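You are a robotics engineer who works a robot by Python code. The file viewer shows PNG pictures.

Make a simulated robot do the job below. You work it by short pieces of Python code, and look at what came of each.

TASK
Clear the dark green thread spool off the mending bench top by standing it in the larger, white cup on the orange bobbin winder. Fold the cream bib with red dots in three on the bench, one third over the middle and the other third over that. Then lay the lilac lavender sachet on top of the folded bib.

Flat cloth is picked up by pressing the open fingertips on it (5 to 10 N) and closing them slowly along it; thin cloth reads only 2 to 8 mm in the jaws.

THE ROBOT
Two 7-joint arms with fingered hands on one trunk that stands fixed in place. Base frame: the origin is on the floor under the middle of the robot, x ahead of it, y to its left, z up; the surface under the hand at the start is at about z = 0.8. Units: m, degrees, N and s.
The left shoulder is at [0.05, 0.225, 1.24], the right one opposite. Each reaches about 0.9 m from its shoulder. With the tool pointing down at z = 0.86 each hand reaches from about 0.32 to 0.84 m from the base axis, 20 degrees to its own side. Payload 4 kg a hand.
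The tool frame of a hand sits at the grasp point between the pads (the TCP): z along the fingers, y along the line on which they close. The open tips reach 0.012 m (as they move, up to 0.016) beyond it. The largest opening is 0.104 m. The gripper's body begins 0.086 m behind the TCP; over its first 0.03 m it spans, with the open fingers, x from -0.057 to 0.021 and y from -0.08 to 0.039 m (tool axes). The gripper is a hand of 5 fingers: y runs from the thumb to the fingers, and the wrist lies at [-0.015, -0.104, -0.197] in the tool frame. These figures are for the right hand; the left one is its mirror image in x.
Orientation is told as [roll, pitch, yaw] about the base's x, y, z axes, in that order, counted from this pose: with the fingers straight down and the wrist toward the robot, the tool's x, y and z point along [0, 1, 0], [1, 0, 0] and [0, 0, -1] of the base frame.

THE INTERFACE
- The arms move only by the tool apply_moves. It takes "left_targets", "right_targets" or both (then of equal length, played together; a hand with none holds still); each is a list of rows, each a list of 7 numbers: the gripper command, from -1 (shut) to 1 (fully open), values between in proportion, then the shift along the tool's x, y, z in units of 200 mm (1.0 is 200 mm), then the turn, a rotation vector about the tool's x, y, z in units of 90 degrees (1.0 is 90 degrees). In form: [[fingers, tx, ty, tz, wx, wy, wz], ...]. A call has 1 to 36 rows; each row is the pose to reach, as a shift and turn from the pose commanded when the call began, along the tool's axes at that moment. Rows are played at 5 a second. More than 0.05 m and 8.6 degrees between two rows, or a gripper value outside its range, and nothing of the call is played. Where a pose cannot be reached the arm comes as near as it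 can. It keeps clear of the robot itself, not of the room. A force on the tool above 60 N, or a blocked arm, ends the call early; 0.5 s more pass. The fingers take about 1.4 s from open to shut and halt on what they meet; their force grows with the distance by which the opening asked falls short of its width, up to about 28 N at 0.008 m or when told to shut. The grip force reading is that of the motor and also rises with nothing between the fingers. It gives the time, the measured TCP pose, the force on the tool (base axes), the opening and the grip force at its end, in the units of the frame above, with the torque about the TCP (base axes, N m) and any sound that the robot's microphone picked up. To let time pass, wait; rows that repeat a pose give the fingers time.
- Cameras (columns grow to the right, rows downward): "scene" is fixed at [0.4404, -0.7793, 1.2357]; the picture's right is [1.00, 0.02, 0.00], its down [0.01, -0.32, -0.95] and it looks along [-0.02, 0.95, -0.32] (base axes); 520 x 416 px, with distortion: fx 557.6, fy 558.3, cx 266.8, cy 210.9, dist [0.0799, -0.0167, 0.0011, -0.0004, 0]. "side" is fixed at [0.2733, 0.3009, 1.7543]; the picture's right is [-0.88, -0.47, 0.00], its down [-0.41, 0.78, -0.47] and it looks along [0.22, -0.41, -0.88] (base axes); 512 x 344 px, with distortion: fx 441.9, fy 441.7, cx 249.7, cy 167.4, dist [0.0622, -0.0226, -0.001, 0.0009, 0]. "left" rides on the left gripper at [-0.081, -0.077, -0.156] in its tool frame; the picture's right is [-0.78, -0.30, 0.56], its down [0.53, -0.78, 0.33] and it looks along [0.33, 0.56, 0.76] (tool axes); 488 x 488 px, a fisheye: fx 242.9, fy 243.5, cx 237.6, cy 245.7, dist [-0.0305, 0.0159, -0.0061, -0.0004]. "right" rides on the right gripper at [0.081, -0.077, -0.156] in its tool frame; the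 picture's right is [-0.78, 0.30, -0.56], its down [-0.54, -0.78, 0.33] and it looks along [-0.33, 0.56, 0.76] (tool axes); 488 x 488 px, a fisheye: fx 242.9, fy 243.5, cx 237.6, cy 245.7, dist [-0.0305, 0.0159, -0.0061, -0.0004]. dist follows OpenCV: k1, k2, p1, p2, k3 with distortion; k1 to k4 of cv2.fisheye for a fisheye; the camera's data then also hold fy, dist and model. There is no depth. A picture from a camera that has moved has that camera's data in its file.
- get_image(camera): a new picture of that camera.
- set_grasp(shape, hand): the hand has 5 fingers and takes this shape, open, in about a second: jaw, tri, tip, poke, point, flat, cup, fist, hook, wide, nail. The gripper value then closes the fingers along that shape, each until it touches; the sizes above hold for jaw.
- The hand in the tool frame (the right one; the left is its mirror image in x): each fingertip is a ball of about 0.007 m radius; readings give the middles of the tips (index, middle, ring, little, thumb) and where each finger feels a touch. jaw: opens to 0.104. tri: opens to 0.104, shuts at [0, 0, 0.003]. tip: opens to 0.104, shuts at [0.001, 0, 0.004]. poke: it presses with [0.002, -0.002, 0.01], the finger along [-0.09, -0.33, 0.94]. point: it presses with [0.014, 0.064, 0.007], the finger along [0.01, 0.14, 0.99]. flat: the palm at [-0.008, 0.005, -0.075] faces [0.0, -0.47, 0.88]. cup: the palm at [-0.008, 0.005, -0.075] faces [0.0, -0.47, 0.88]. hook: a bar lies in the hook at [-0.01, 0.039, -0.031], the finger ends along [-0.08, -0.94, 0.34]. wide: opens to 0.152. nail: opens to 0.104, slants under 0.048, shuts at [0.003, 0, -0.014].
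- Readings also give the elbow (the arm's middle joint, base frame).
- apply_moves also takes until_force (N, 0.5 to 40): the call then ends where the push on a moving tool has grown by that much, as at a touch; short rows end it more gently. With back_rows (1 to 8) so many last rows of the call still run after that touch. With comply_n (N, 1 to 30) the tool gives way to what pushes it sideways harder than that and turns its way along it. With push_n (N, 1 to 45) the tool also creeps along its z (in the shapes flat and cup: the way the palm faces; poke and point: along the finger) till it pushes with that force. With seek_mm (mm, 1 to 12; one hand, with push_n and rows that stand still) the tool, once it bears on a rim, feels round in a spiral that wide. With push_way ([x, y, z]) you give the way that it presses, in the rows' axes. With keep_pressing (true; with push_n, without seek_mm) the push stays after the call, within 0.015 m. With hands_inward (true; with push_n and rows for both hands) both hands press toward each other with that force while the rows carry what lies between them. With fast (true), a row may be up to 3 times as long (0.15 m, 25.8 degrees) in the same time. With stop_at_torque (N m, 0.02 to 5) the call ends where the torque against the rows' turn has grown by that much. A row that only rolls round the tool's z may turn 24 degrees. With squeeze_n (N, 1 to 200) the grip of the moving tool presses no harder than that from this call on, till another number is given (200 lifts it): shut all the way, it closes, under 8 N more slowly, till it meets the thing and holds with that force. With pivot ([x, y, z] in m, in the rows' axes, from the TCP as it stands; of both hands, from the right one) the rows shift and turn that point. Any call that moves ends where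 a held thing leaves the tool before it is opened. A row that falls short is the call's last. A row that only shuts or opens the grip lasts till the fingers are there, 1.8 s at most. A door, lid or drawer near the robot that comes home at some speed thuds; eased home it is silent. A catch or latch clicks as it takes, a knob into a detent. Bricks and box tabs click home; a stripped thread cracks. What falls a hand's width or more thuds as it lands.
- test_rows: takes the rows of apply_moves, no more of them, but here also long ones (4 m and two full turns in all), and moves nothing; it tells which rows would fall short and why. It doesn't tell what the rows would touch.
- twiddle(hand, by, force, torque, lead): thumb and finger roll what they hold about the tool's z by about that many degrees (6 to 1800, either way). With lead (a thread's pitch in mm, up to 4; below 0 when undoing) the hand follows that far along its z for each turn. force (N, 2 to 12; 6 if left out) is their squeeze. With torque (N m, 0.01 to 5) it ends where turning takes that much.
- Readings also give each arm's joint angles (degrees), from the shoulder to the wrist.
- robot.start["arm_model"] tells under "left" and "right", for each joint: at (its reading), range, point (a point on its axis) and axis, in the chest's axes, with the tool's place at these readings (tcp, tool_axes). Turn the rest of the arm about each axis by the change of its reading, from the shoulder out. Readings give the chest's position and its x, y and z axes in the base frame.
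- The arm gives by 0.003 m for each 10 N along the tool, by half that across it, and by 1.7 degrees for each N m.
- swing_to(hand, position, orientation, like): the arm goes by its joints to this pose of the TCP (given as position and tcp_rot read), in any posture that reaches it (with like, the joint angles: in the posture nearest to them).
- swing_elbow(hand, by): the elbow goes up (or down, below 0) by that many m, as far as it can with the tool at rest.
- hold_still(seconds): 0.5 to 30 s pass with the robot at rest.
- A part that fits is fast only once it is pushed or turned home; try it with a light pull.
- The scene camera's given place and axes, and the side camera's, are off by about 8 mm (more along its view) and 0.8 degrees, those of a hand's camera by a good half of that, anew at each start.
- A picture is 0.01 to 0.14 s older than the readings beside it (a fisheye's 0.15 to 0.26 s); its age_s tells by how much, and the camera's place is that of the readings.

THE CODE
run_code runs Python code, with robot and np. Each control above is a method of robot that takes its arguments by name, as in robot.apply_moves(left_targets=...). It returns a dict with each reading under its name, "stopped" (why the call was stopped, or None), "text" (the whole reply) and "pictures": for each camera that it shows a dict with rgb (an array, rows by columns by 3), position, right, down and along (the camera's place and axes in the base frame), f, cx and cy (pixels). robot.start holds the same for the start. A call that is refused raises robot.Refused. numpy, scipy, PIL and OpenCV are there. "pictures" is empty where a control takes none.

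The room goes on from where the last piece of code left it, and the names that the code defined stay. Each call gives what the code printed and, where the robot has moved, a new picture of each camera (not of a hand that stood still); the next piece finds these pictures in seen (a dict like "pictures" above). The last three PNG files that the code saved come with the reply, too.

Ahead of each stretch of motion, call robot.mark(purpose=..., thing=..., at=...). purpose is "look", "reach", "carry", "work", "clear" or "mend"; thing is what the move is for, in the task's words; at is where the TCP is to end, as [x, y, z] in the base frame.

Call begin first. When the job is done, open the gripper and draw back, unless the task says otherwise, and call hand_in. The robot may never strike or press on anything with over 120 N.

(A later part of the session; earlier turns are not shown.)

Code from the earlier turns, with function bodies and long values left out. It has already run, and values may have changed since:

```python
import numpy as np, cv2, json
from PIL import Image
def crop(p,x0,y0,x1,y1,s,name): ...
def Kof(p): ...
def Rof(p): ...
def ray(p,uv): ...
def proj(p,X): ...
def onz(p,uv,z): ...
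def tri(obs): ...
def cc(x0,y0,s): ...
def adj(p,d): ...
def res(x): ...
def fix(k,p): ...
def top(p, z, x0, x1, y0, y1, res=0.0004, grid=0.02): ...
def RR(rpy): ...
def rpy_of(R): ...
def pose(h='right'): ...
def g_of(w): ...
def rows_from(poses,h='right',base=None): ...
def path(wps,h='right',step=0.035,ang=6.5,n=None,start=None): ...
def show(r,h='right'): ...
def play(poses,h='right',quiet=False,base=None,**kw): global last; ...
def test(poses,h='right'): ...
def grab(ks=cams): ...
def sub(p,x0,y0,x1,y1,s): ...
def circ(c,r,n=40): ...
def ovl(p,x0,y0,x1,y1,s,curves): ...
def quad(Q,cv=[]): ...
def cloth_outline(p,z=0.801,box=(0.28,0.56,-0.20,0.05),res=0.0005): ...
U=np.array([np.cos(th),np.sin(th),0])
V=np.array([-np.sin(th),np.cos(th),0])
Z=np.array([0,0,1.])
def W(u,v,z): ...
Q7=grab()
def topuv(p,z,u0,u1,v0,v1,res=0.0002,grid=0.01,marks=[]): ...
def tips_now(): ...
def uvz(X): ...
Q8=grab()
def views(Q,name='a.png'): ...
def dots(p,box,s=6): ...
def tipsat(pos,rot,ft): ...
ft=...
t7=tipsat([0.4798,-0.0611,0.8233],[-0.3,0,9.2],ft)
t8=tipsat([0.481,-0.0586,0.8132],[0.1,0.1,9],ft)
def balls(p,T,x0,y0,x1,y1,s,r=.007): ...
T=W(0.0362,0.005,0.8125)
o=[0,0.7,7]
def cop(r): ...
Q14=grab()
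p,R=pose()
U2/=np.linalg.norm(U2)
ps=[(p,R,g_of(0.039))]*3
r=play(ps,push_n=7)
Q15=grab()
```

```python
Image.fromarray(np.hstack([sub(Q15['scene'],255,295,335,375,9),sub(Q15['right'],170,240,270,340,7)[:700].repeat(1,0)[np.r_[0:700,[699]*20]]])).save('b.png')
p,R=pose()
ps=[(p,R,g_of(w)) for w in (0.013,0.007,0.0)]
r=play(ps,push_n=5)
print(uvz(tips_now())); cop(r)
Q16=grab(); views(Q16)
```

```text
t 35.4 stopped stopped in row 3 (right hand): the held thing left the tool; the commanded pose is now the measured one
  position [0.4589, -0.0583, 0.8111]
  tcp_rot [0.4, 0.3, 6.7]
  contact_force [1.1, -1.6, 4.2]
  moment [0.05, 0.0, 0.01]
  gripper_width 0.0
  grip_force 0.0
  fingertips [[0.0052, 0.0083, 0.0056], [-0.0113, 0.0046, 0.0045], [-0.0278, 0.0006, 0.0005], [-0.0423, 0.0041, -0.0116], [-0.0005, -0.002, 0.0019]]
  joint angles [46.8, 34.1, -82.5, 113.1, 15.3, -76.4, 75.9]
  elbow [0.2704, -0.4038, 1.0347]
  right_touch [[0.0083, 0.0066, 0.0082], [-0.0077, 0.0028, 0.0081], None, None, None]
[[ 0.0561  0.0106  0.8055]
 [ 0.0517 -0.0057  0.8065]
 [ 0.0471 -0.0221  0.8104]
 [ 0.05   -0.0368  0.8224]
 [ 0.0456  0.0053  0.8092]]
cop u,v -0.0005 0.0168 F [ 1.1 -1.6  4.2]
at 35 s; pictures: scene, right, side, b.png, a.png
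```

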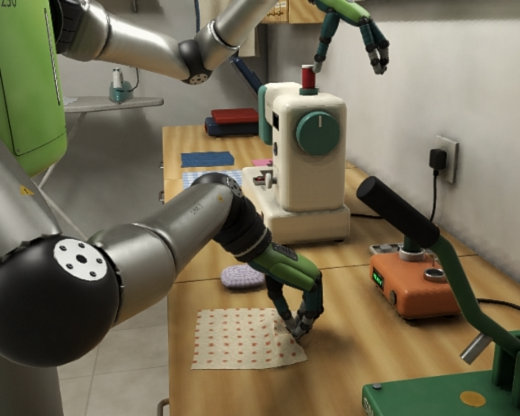

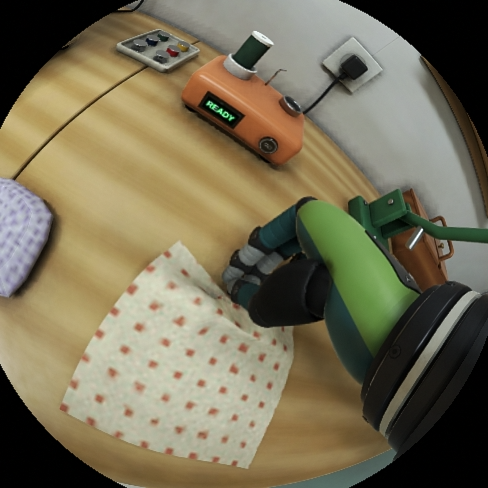

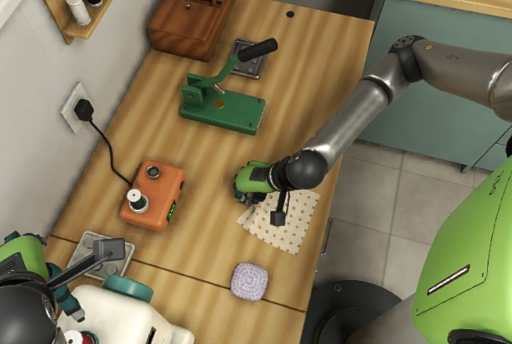

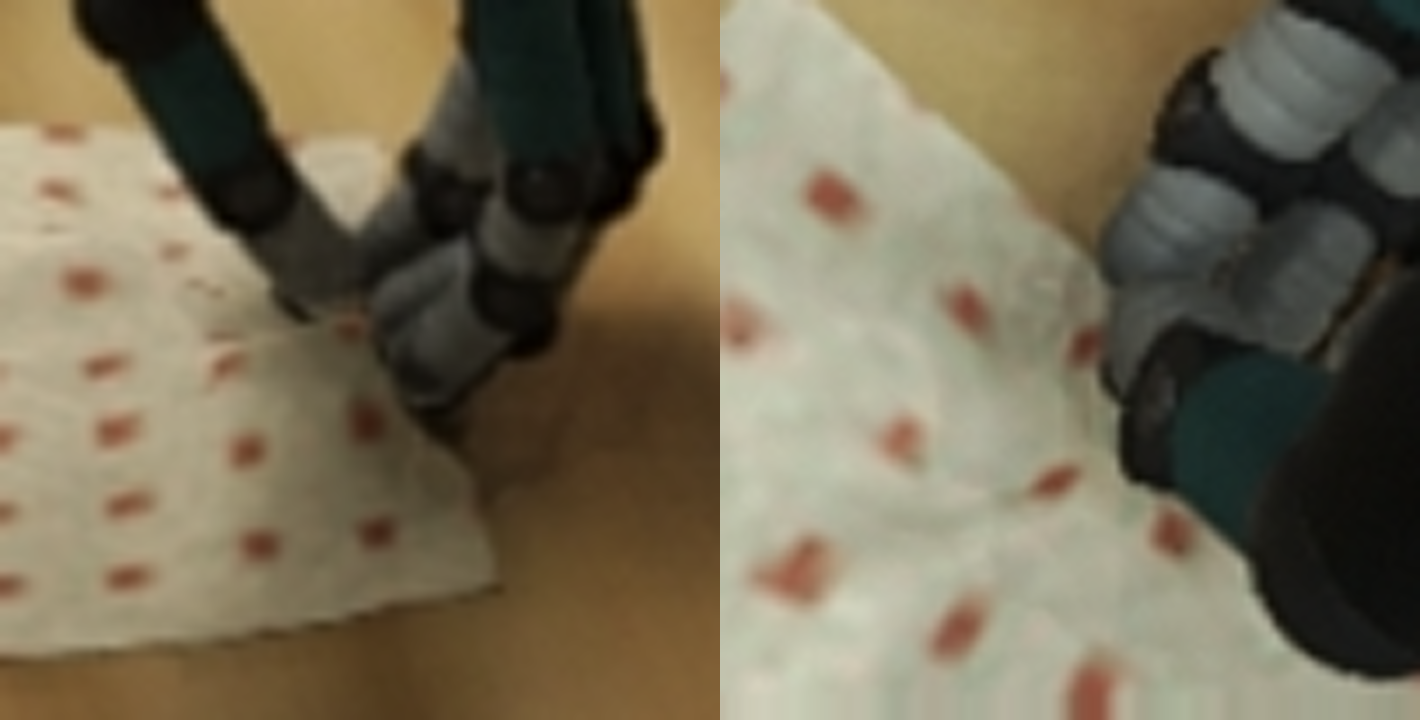

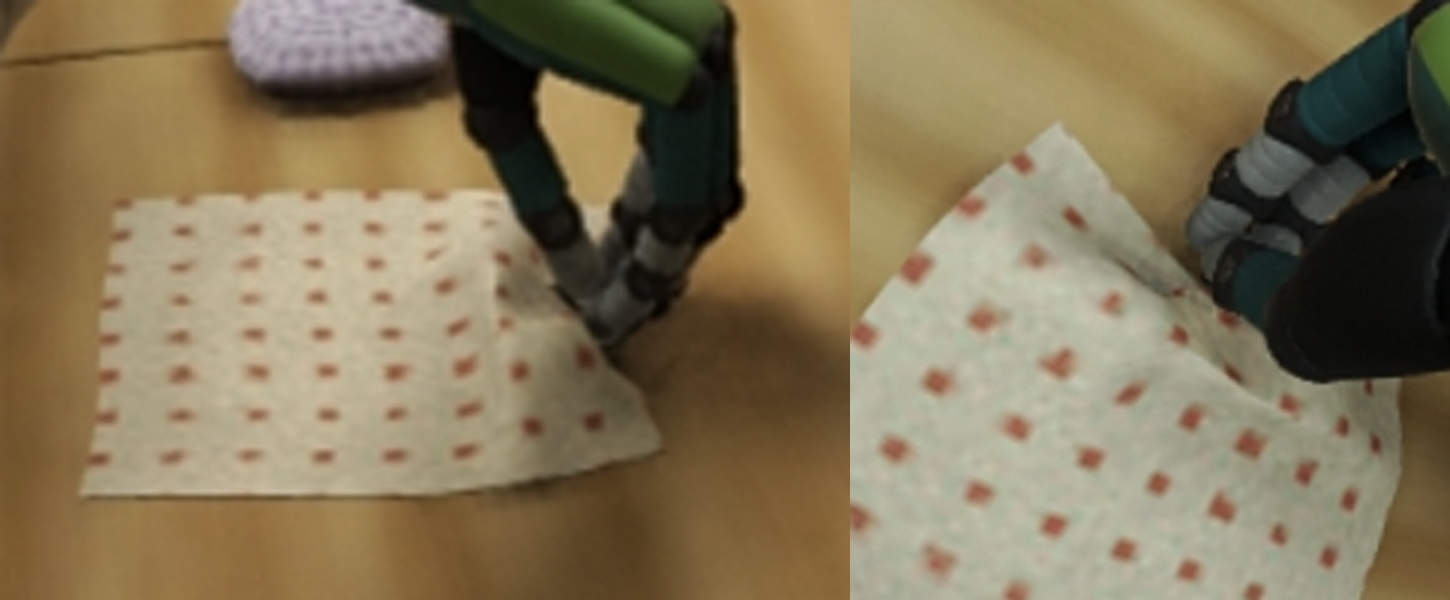

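```python
Q17=grab()
Image.fromarray(np.hstack([sub(Q17['scene'],245,295,325,375,10),sub(Q17['right'],170,235,295,360,6)[np.r_[0:750,[749]*50]]])).save('a.png')
Image.fromarray(np.hstack([topuv(Q17['right'],0.8005,-.11,.09,-.1,.1,res=.00025,grid=.02,marks=tips_now()),topuv(Q17['scene'],0.8005,-.11,.09,-.1,.1,res=.00025,grid=.02)])).save('b.png')
Image.fromarray(np.hstack([sub(Q17['side'],220,160,330,260,7),sub(Q17['left'],400,160,488,260,7)])).save('c.png')
```

```text
at 35 s; pictures: a.png, b.png, c.png
```

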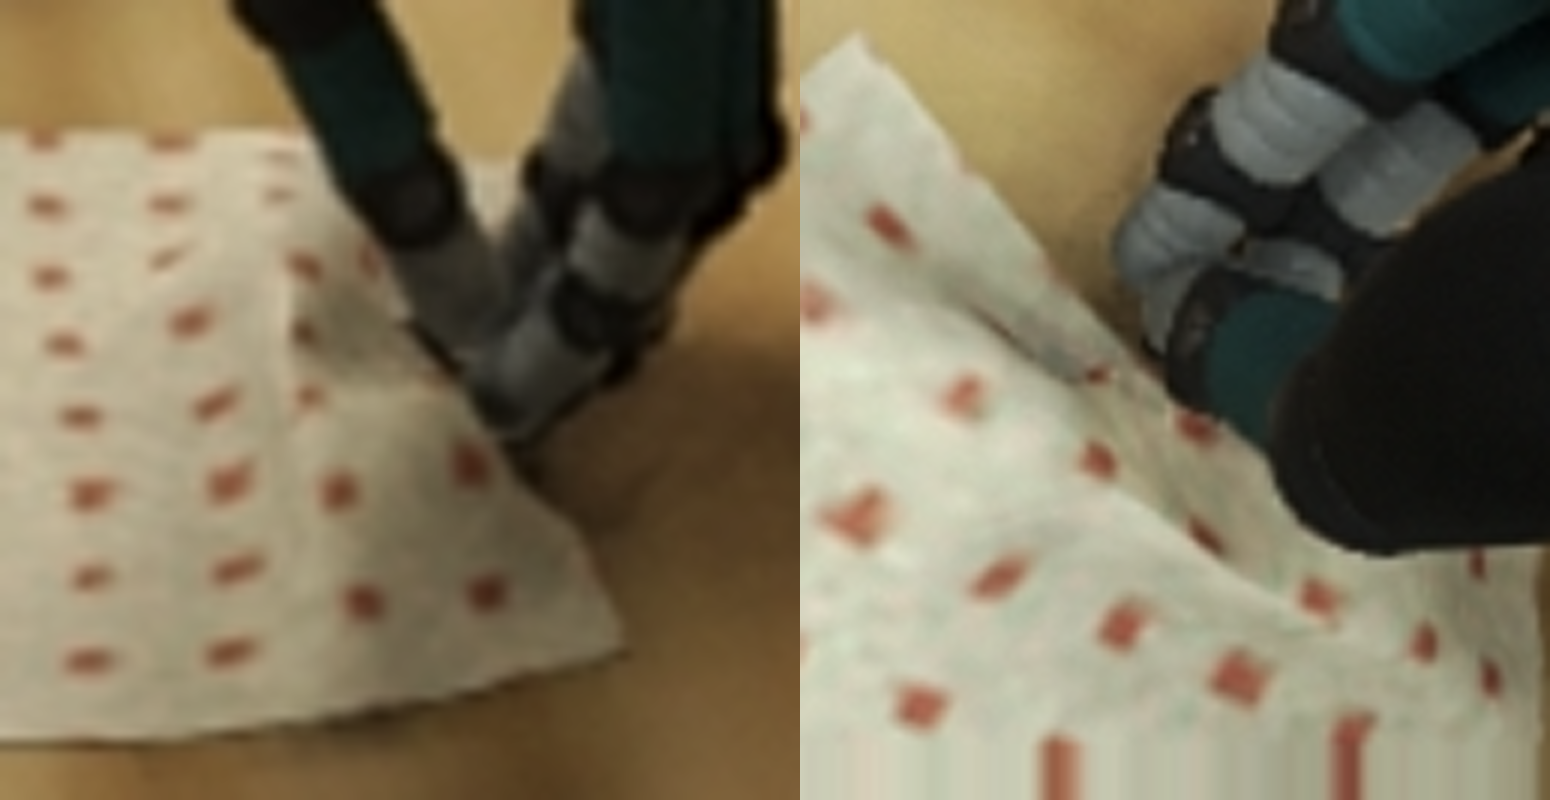

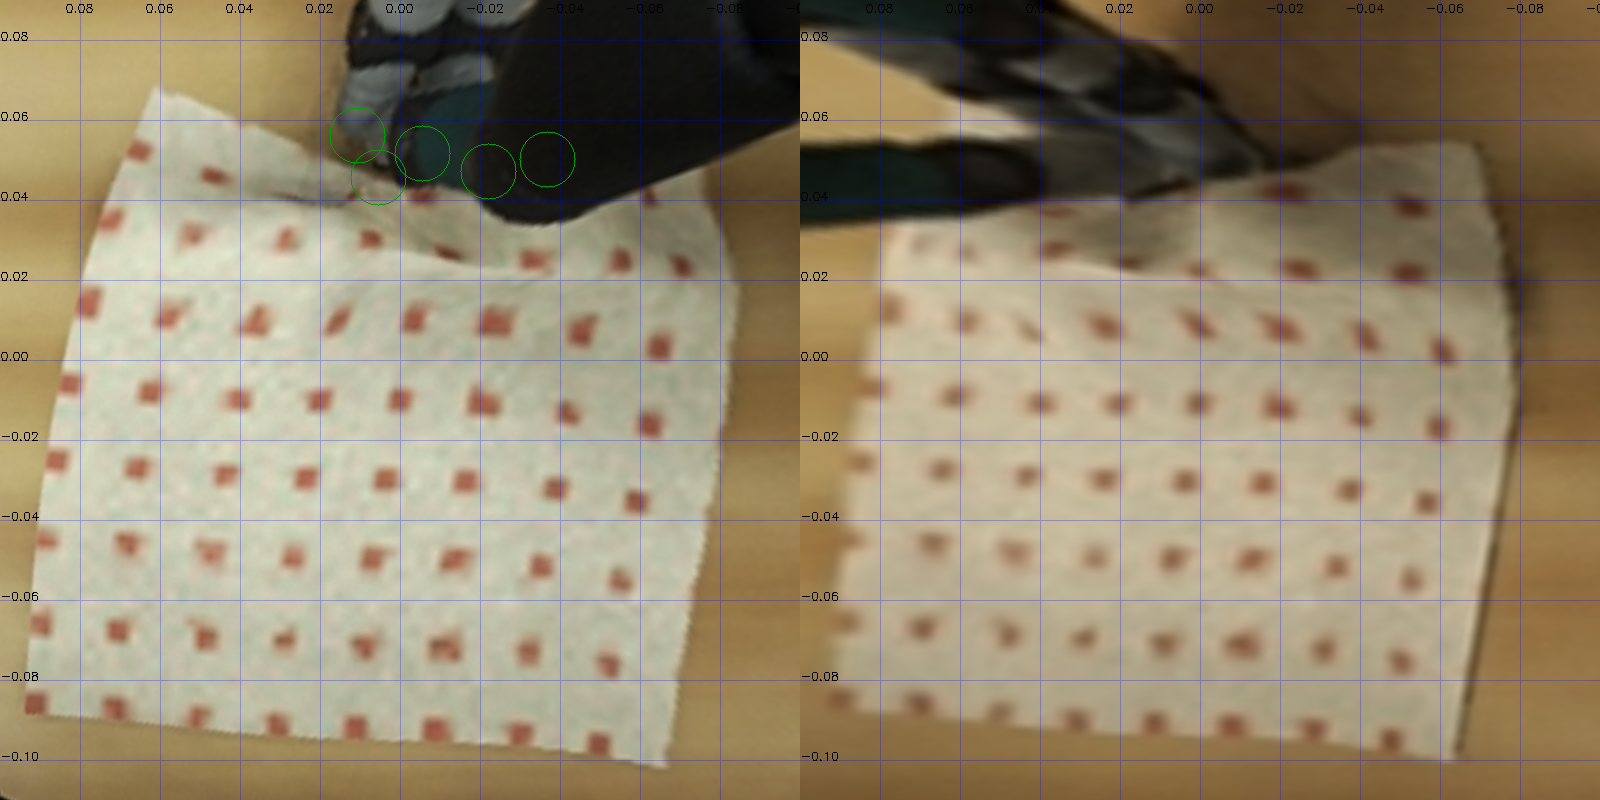

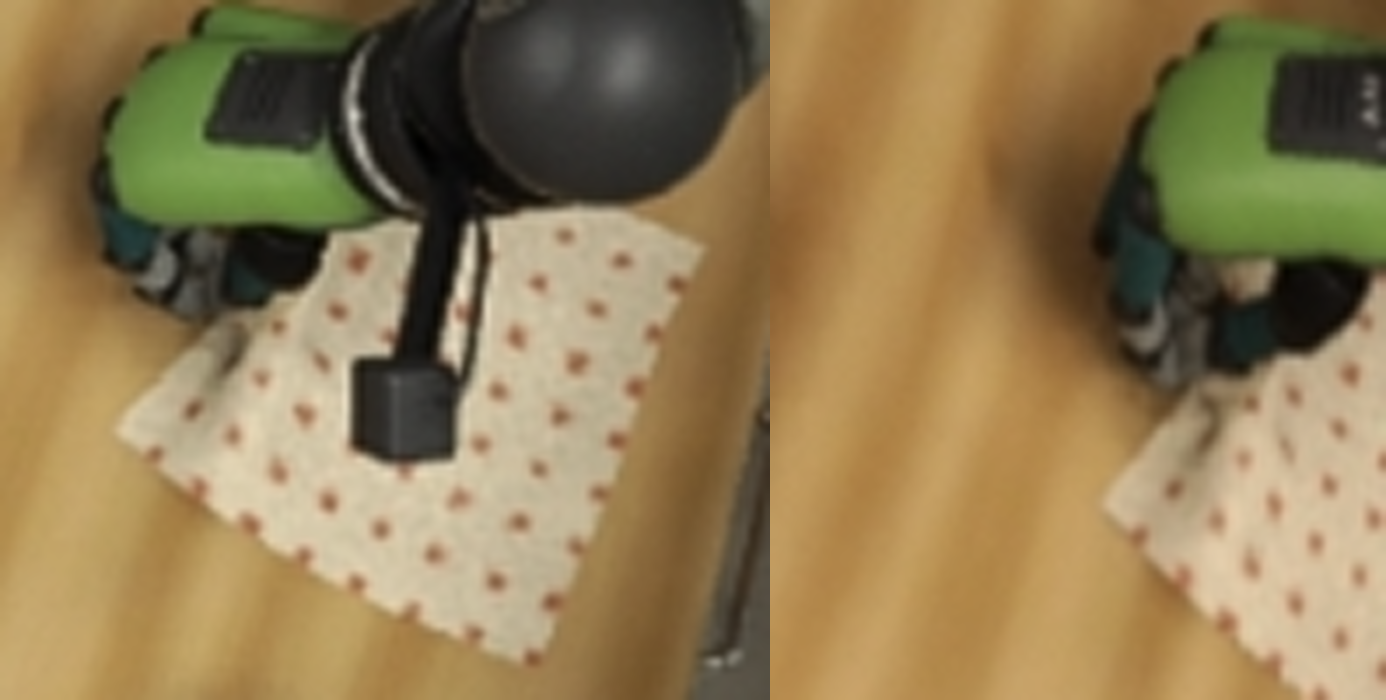

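```python
p,R=pose()
tg=p+0.019*Z-0.002*U
robot.mark(purpose='mend',thing='cream bib with red dots',at=tg.tolist())
r=play([(p+(tg-p)*s,R,g_of(0.0)) for s in (.12,.3,.55,.8,1)])
print(uvz(tips_now()))
Q18=grab()
def close(Q,name='a.png'):
    Image.fromarray(np.hstack([sub(Q['scene'],230,280,330,380,8),sub(Q['right'],140,220,300,380,5)])).save(name)
close(Q18)
```

```text
t 36.9 stopped None
  position [0.4584, -0.0577, 0.8286]
  tcp_rot [0.4, 0.3, 6.8]
  contact_force [-0.3, 0.4, 0.4]
  moment [0.01, -0.02, 0.01]
  gripper_width 0.0
  grip_force 27.6
  fingertips [[0.0075, 0.0039, 0.0039], [-0.0111, 0.0022, 0.0056], [-0.0273, -0.0001, 0.0016], [-0.0426, 0.0011, -0.0121], [-0.0019, 0.0022, 0.0019]]
  joint angles [47.8, 34.3, -81.4, 115.1, 17.0, -78.6, 75.2]
  elbow [0.2777, -0.407, 1.0435]
[[ 0.0513  0.0138  0.8247]
 [ 0.0489 -0.0047  0.8229]
 [ 0.046  -0.0209  0.8268]
 [ 0.0467 -0.0363  0.8404]
 [ 0.0493  0.0044  0.8267]]
at 37 s; pictures: scene, right, side, a.png
```

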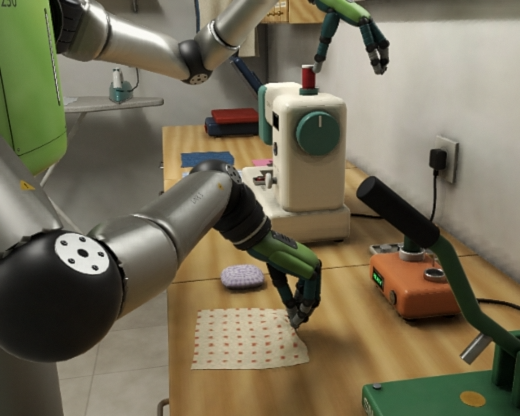

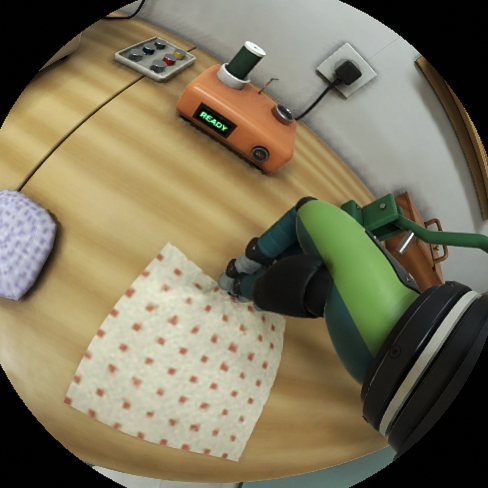

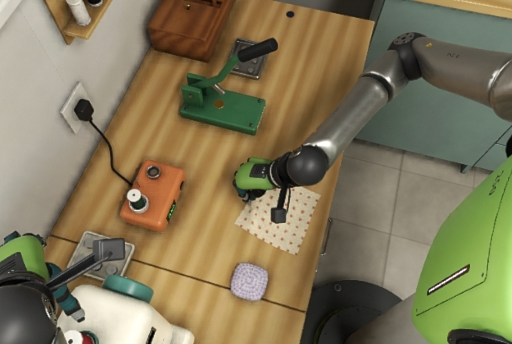

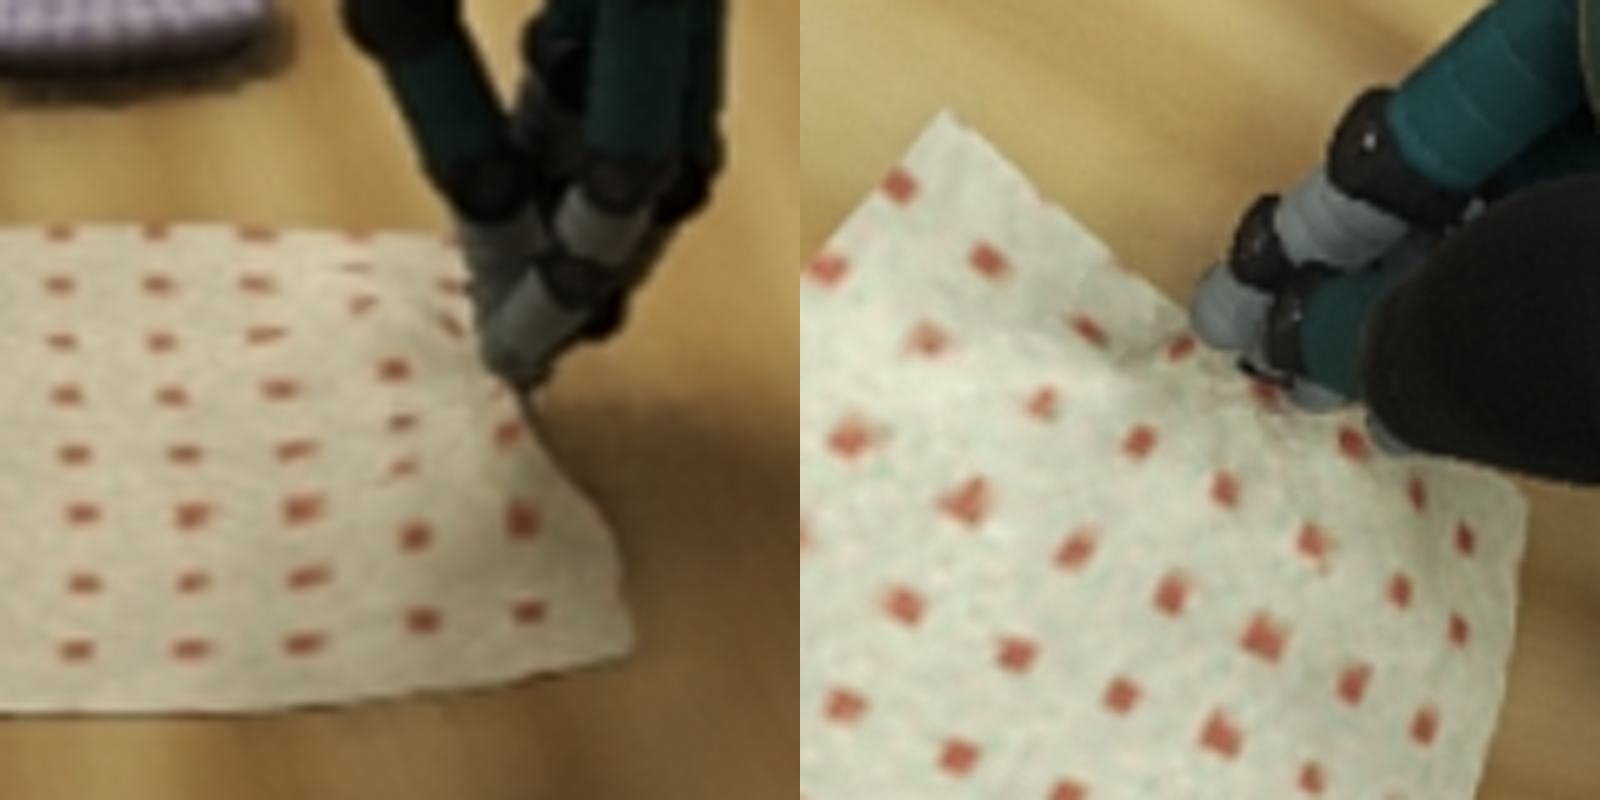

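```python
Q19=grab()
Image.fromarray(sub(Q19['scene'],255,295,325,375,13)).save('a.png')
Image.fromarray(sub(Q19['right'],180,255,295,350,11)).save('b.png')
a=cc(230,280,8); b0=cc(140,220,5); b=lambda x,y:b0(x-800,y)
pairs={'r1c5':(a(507,433),b(1350,443)),'r1c6':(a(521,520),b(1417,494)),'r1c7':(a(528,612),b(1464,539)),'r1c2':(a(451,322),b(1087,329)),'r1c1':(a(452,287),b(988,261)),
'r2c2':(a(361,304),b(1043,403)),'r2c3':(a(393,370),b(1140,441)),'r2c4':(a(402,422),b(1224,490)),'r2c5':(a(403,467),b(1310,540)),'r2c6':(a(416,538),b(1400,590)),'r2c7':(a(423,621),b(1458,629)),'r3c3':(a(280,389),b(1076,549)),'r3c4':(a(296,450),b(1172,594))}
for k,(s1,s2) in pairs.items():
    X,e=tri([(Q18['scene'],s1),(Q18['right'],s2)]); print(k,uvz(X)[0],e)
Image.fromarray(np.hstack([sub(Q19['side'],220,160,330,260,7),sub(Q19['left'],400,160,488,260,7)])).save('c.png')
```

```text
r1c5 [ 0.0449 -0.0213  0.8126] [array([ 0.7, -0.3]), array([-0.5,  1.1])]
r1c6 [ 0.0435 -0.0418  0.8081] [array([ 0.7, -0.3]), array([-0.5,  1. ])]
r1c7 [ 0.0412 -0.0603  0.8023] [array([ 0.8, -0.3]), array([-0.5,  1. ])]
r1c2 [0.0441 0.0301 0.8054] [array([ 0.7, -0.3]), array([-0.6,  1.2])]
r1c1 [0.0477 0.0496 0.8016] [array([ 0.7, -0.3]), array([-0.6,  1.2])]
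r2c2 [0.0277 0.0337 0.8087] [array([ 0.8, -0.3]), array([-0.6,  1.4])]
r2c3 [0.0305 0.0144 0.8057] [array([ 0.7, -0.3]), array([-0.5,  1.2])]
r2c4 [ 0.0291 -0.0035  0.8056] [array([ 0.7, -0.3]), array([-0.5,  1.1])]
r2c5 [ 0.0264 -0.0217  0.8079] [array([ 0.8, -0.3]), array([-0.5,  1.2])]
r2c6 [ 0.0247 -0.0439  0.8077] [array([ 0.6, -0.2]), array([-0.4,  0.9])]
r2c7 [ 0.0227 -0.0629  0.8041] [array([ 0.7, -0.2]), array([-0.4,  0.9])]
r3c3 [0.0097 0.0173 0.8019] [array([ 0.6, -0.2]), array([-0.4,  1. ])]
r3c4 [ 0.0096 -0.0024  0.8011] [array([ 0.4, -0.1]), array([-0.3,  0.7])]
at 39 s; pictures: a.png, b.png, c.png
```

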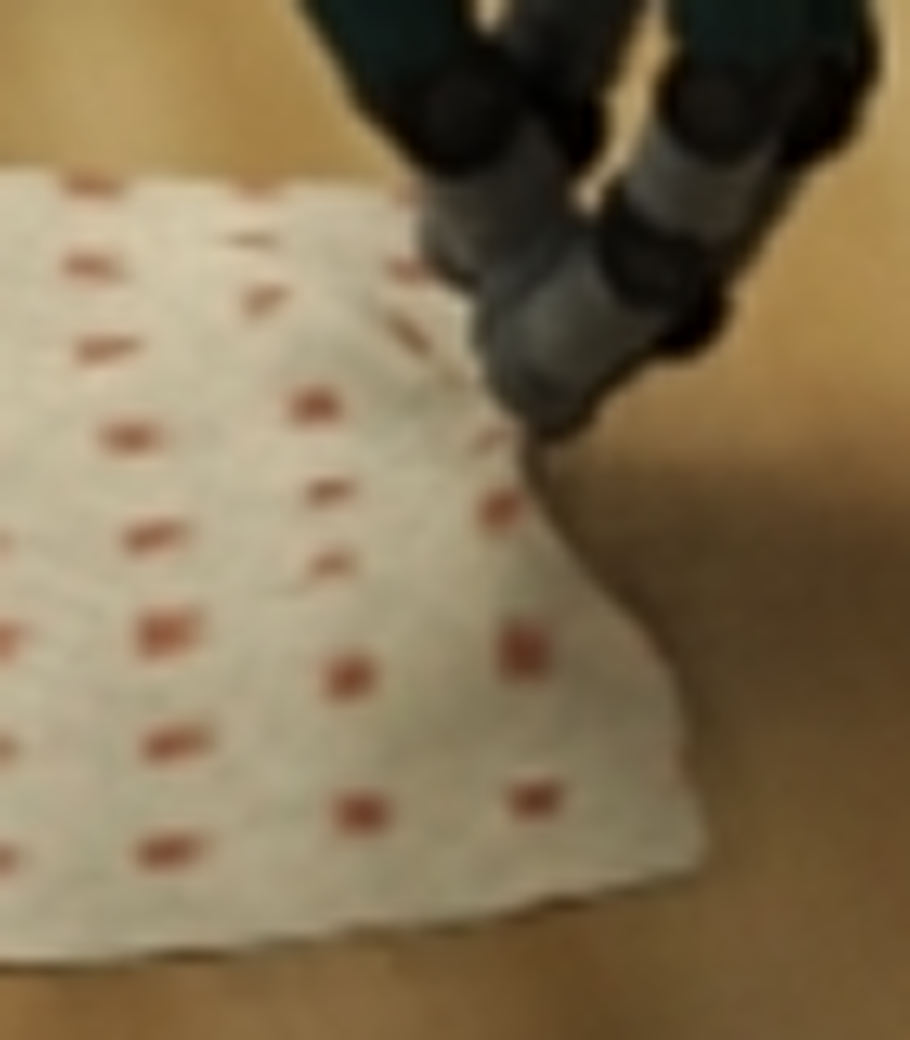

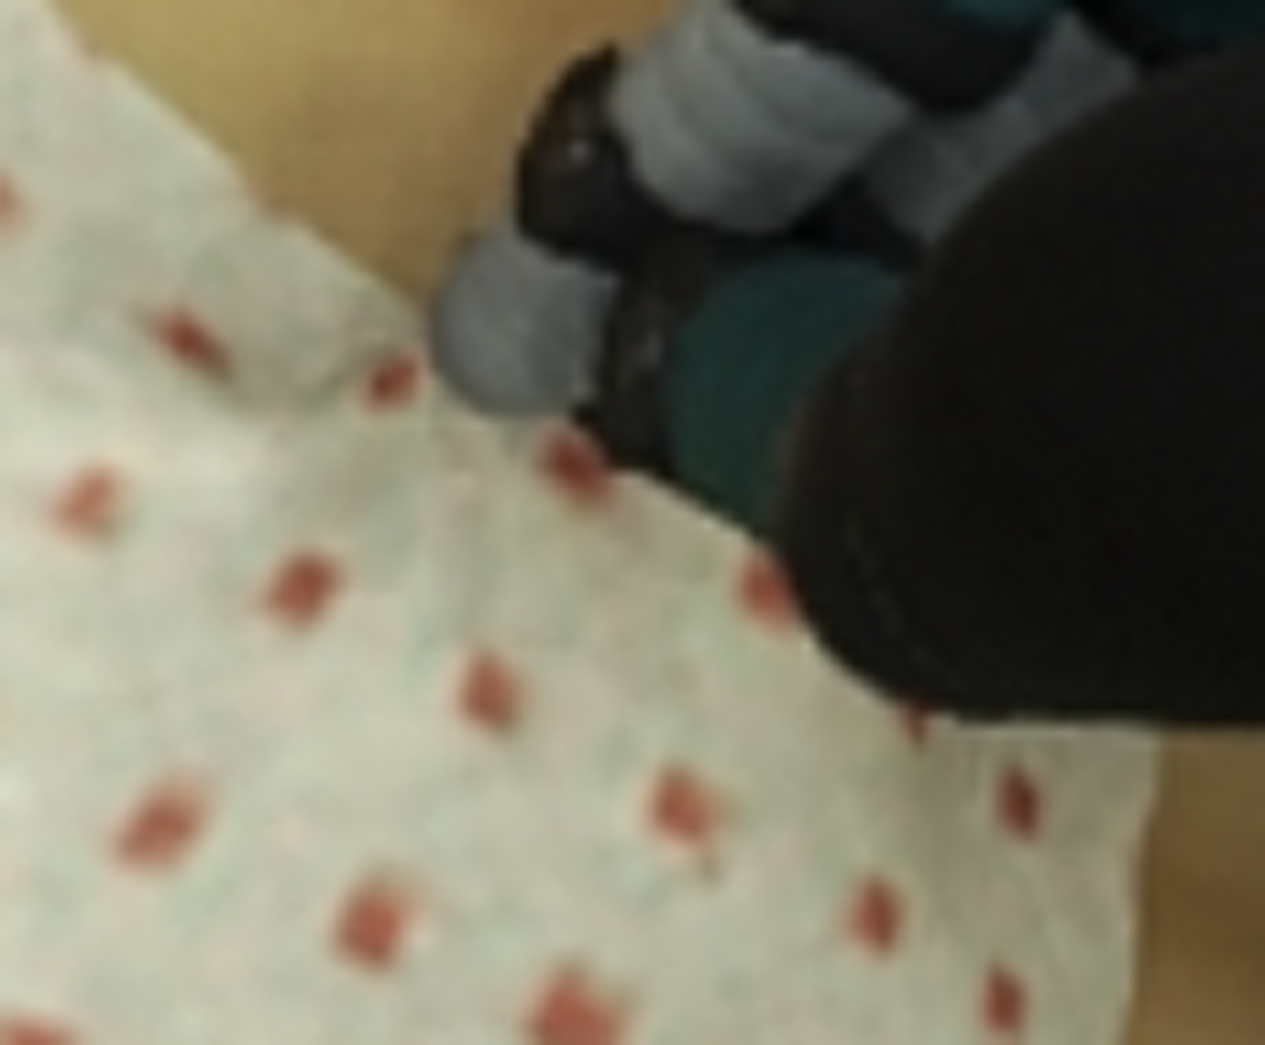

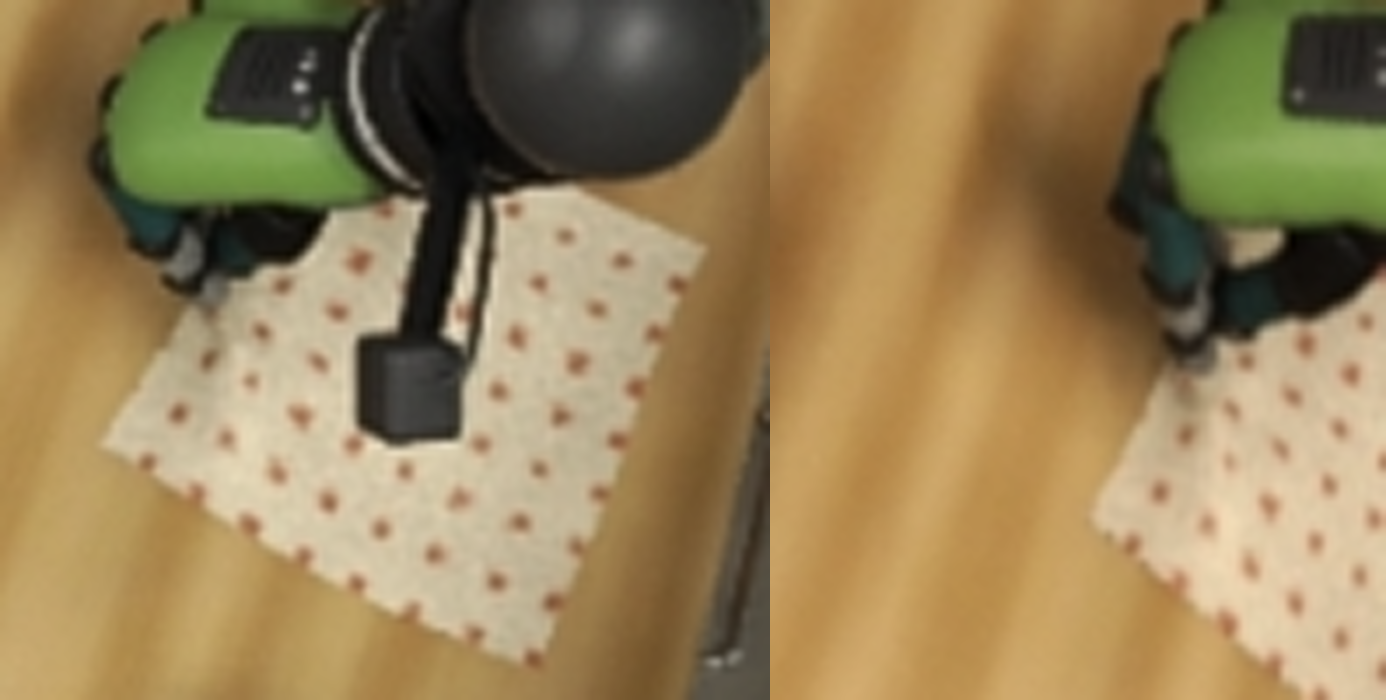

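```python
p,R=pose()
tg=p+0.016*Z-0.006*U
robot.mark(purpose='work',thing='cream bib with red dots',at=tg.tolist())
r=play([(p+(tg-p)*s,R,g_of(0.0)) for s in (.15,.4,.7,1)])
print(uvz(tips_now()))
Q20=grab(); close(Q20)
```

```text
t 40.3 stopped None
  position [0.4501, -0.058, 0.847]
  tcp_rot [0.4, 0.3, 6.8]
  contact_force [-0.2, -0.5, 1.0]
  moment [-0.01, 0.0, 0.01]
  gripper_width 0.0
  grip_force 27.9
  fingertips [[0.0082, -0.0008, 0.0028], [-0.0105, 0.0048, 0.0039], [-0.028, 0.0037, -0.0007], [-0.0426, 0.0058, -0.0122], [0.0001, 0.007, -0.0003]]
  joint angles [48.4, 34.8, -80.5, 118.2, 18.1, -81.4, 75.2]
  elbow [0.2774, -0.408, 1.0422]
[[ 0.0384  0.0156  0.8443]
 [ 0.0433 -0.0032  0.843 ]
 [ 0.0416 -0.0207  0.8475]
 [ 0.0432 -0.0355  0.8589]
 [ 0.0459  0.0072  0.8473]]
at 40 s; pictures: scene, right, side, a.png
```

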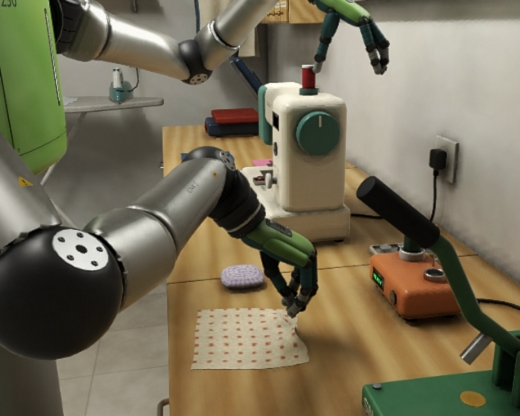

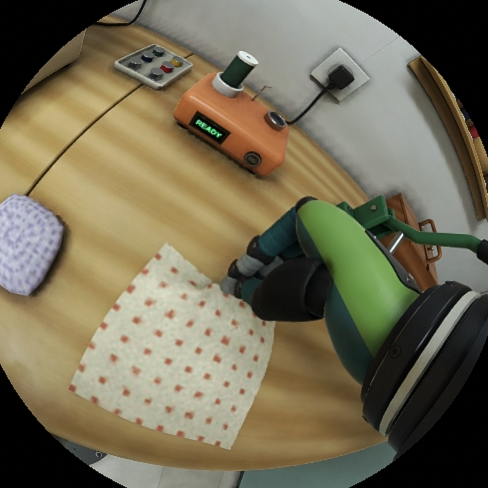

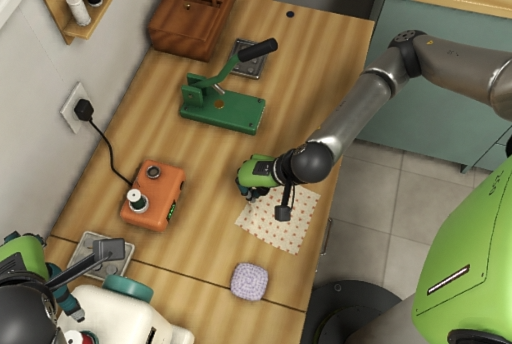

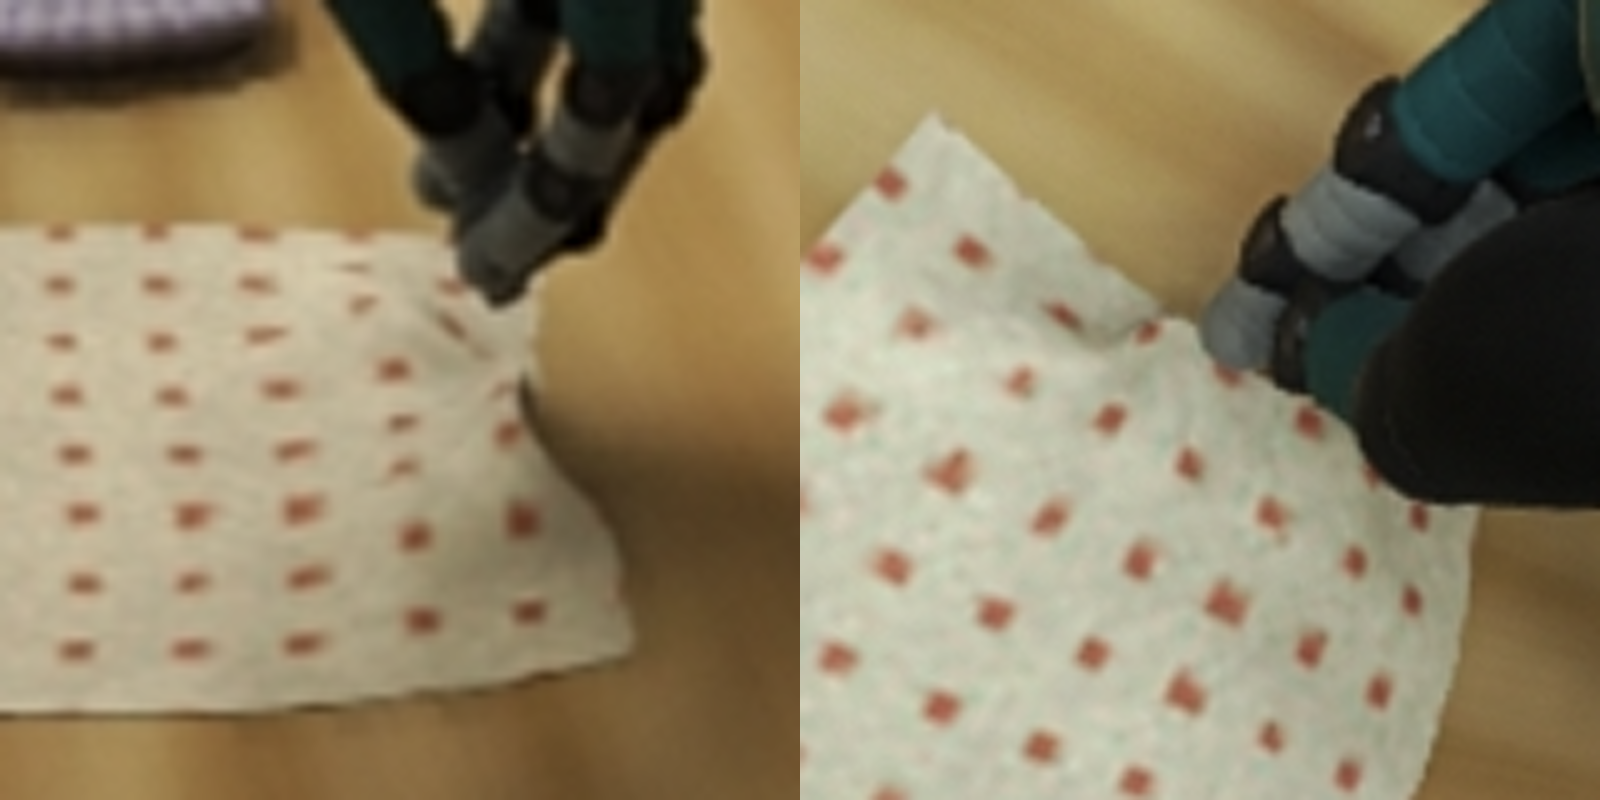

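```python
T=W(0.0415,-0.005,0.8125)
robot.mark(purpose='mend',thing='cream bib with red dots',at=T.tolist())
o=[0,-0.3,7]
p,R=pose()
ps=[(p+(T+0.012*Z-p)*s,RR(o),g_of(w)) for s,w in ((.08,.015),(.25,.031),(.5,.031),(.8,.031),(1,.031))]
r=play(ps,quiet=True)
p,R=pose(); print(uvz(p),r['right_tcp_rot'],r['right_gripper_width']); print(uvz(tips_now()))
Q21=grab(); close(Q21,'b.png')
R=RR(o)
r=play([(np.r_[T[:2],p[2]-d],R,g_of(0.031)) for d in (.004,.007,.009,.011,.0125,.014,.0155,.017)],until_force=3.5)
print(uvz(tips_now())); cop(r)
Q22=grab(); close(Q22)
```

```text
[[ 0.043  -0.0062  0.8244]] [-0.2, 0.0, 6.8] 0.0299
[[ 0.0652 -0.0018  0.8207]
 [ 0.0655 -0.0179  0.8204]
 [ 0.0647 -0.0337  0.8249]
 [ 0.0657 -0.0502  0.8361]
 [ 0.0187 -0.0052  0.8212]]
t 43.7 stopped stopped in row 7 (right hand): the force on the tool changed by as much as was asked; the commanded pose now lies on the row's line, as far along as the tool got
  position [0.4544, -0.0688, 0.8126]
  tcp_rot [0.2, -0.5, 7.2]
  contact_force [0.3, 0.2, 1.2]
  moment [-0.01, 0.03, 0.01]
  gripper_width 0.0299
  grip_force 0.1
  fingertips [[0.0053, 0.0221, 0.0037], [-0.0108, 0.023, 0.004], [-0.0266, 0.0228, -0.0004], [-0.0431, 0.0244, -0.0115], [-0.0005, -0.0234, 0.0031]]
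  joint angles [46.1, 36.3, -82.7, 115.0, 14.0, -75.5, 75.8]
  elbow [0.2615, -0.4157, 1.0367]
[[ 0.0638  0.0007  0.8091]
 [ 0.0642 -0.0154  0.8088]
 [ 0.0634 -0.0312  0.8131]
 [ 0.0644 -0.0478  0.8242]
 [ 0.0181 -0.0037  0.8093]]
cop u,v -0.0293 -0.0058 F [0.3 0.2 1.2]
at 44 s; pictures: scene, right, side, b.png, a.png
```

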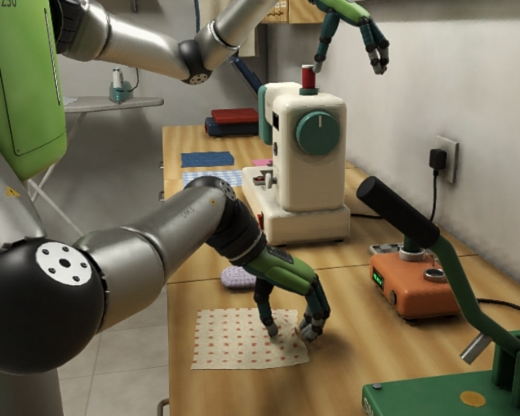

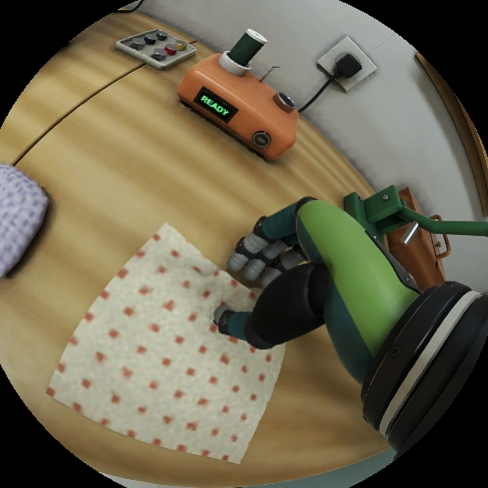

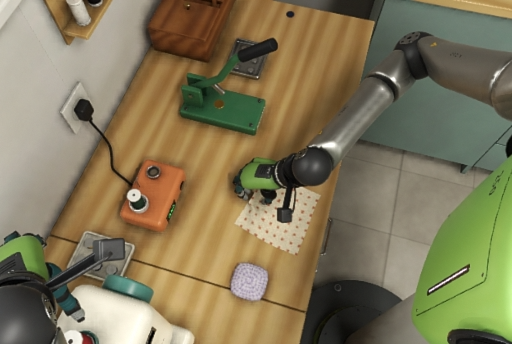

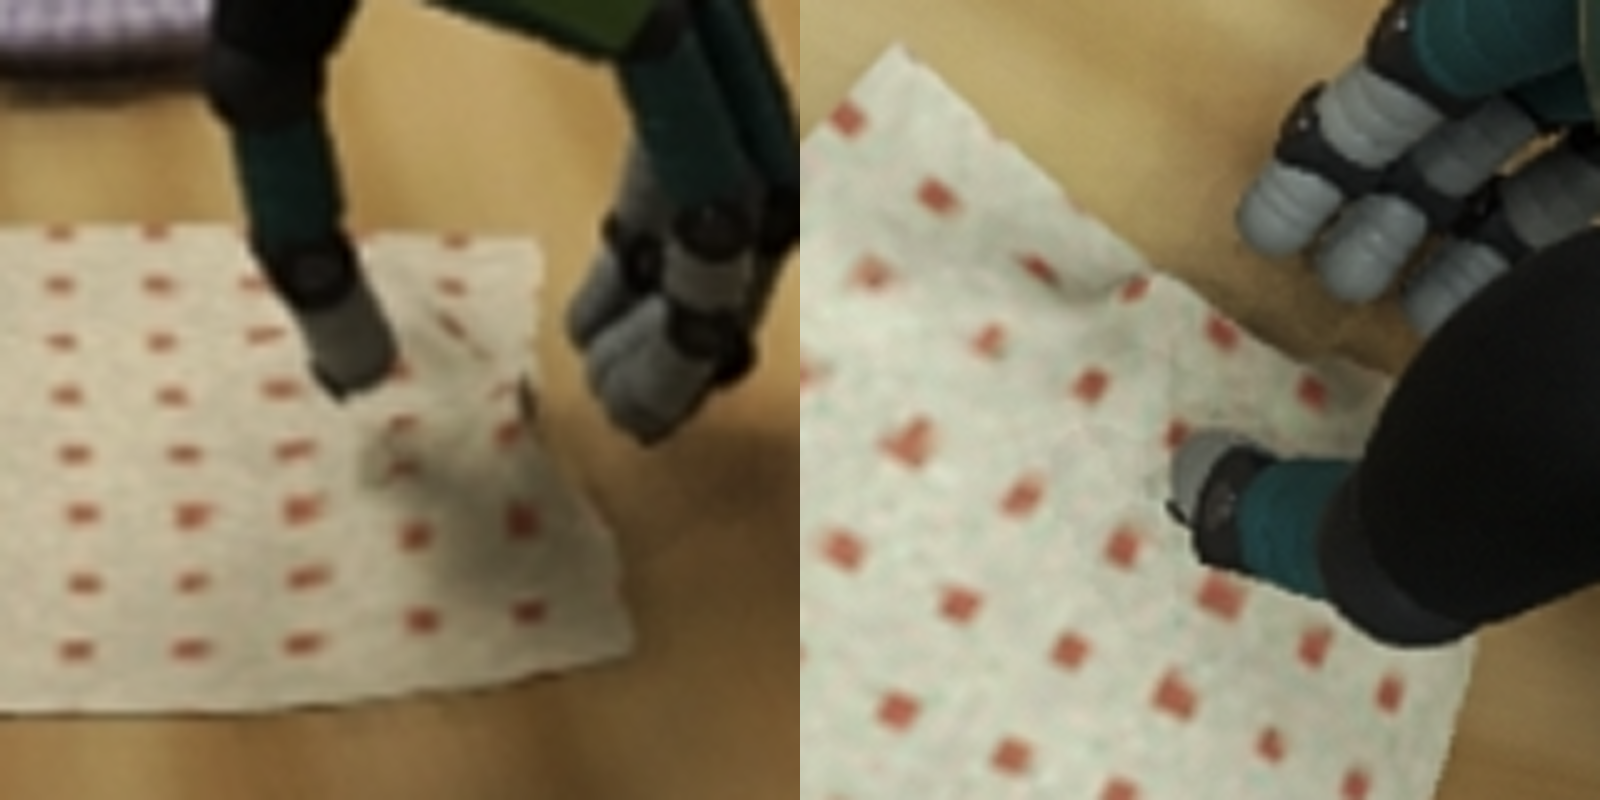

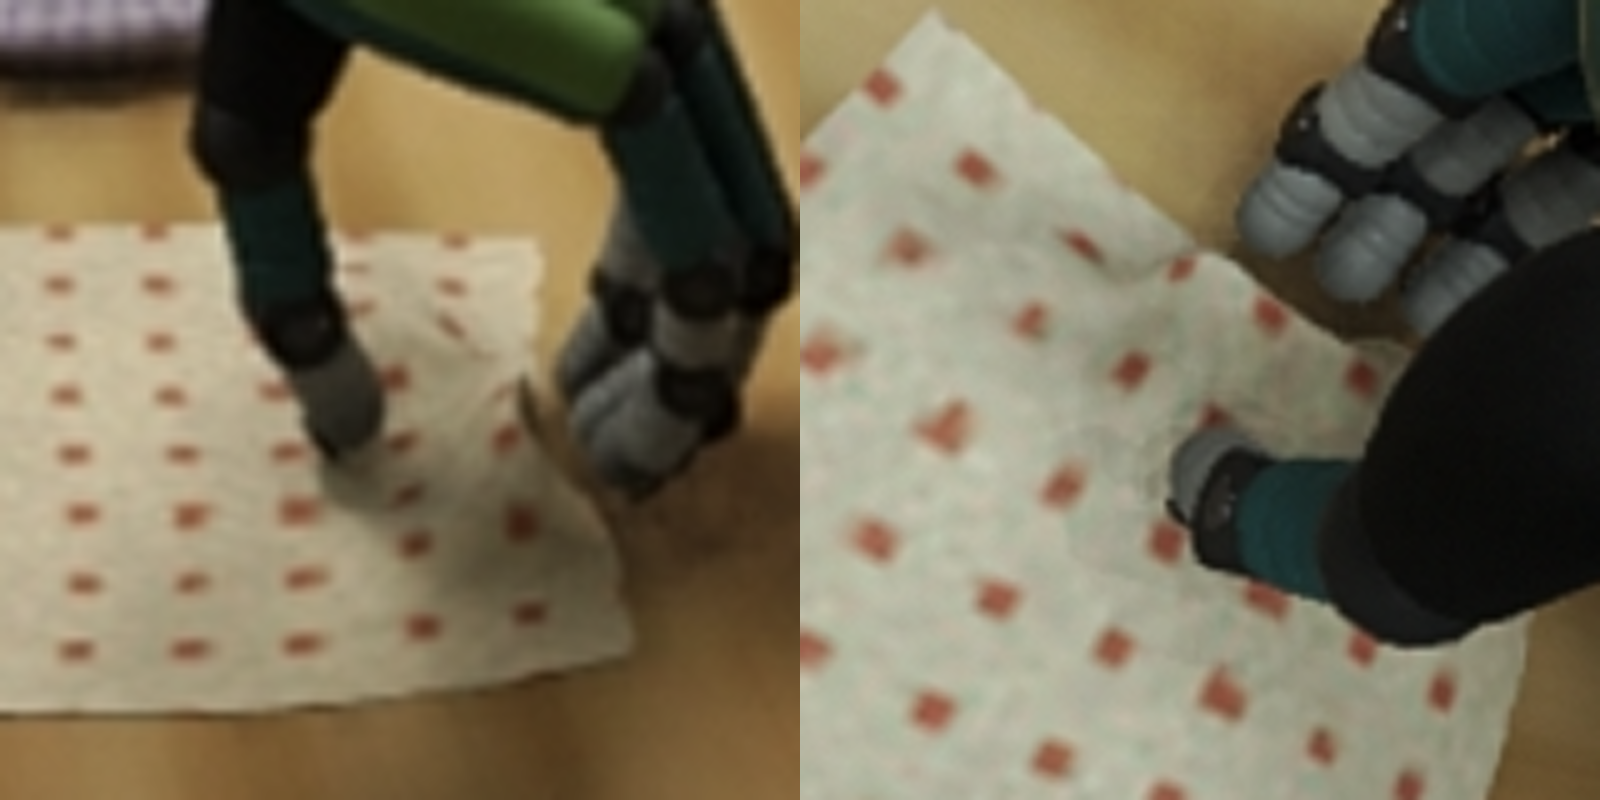

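```python
p,R=pose(); U2=R[:,1].copy(); U2[2]=0; U2/=np.linalg.norm(U2)
robot.mark(purpose='work',thing='cream bib with red dots',at=(p-0.015*U2).tolist())
ps=[(p-0.0010*Z-0.001*U2,R,g_of(0.031))]
for i,w in enumerate((0.027,0.023,0.019,0.015,0.011)): ps.append((p-(0.0012+.0001*i)*Z-U2*(0.001+(0.031-w)/2),R,g_of(w)))
r=play(ps,squeeze_n=8)
print(uvz(tips_now())); cop(r)
Q23=grab(); close(Q23)
```

```text
t 45.3 stopped None
  position [0.4423, -0.071, 0.8142]
  tcp_rot [0.2, -0.6, 7.3]
  contact_force [-0.7, -0.7, 2.0]
  moment [0.04, 0.05, -0.03]
  gripper_width 0.013
  grip_force 7.6
  fingertips [[0.0064, 0.0128, 0.0031], [-0.0107, 0.0137, 0.0043], [-0.0265, 0.0128, -0.0003], [-0.0431, 0.0149, -0.0119], [0.0001, -0.0138, 0.003]]
  joint angles [45.0, 37.0, -82.9, 116.9, 12.7, -76.4, 76.6]
  elbow [0.2581, -0.4184, 1.0336]
[[ 0.0422  0.0018  0.8113]
 [ 0.0426 -0.0153  0.81  ]
 [ 0.0412 -0.0311  0.8145]
 [ 0.0427 -0.0478  0.8261]
 [ 0.0154 -0.0037  0.8111]]
cop u,v -0.0168 0.0272 F [-0.7 -0.7  2. ]
at 45 s; pictures: scene, right, side, a.png
```

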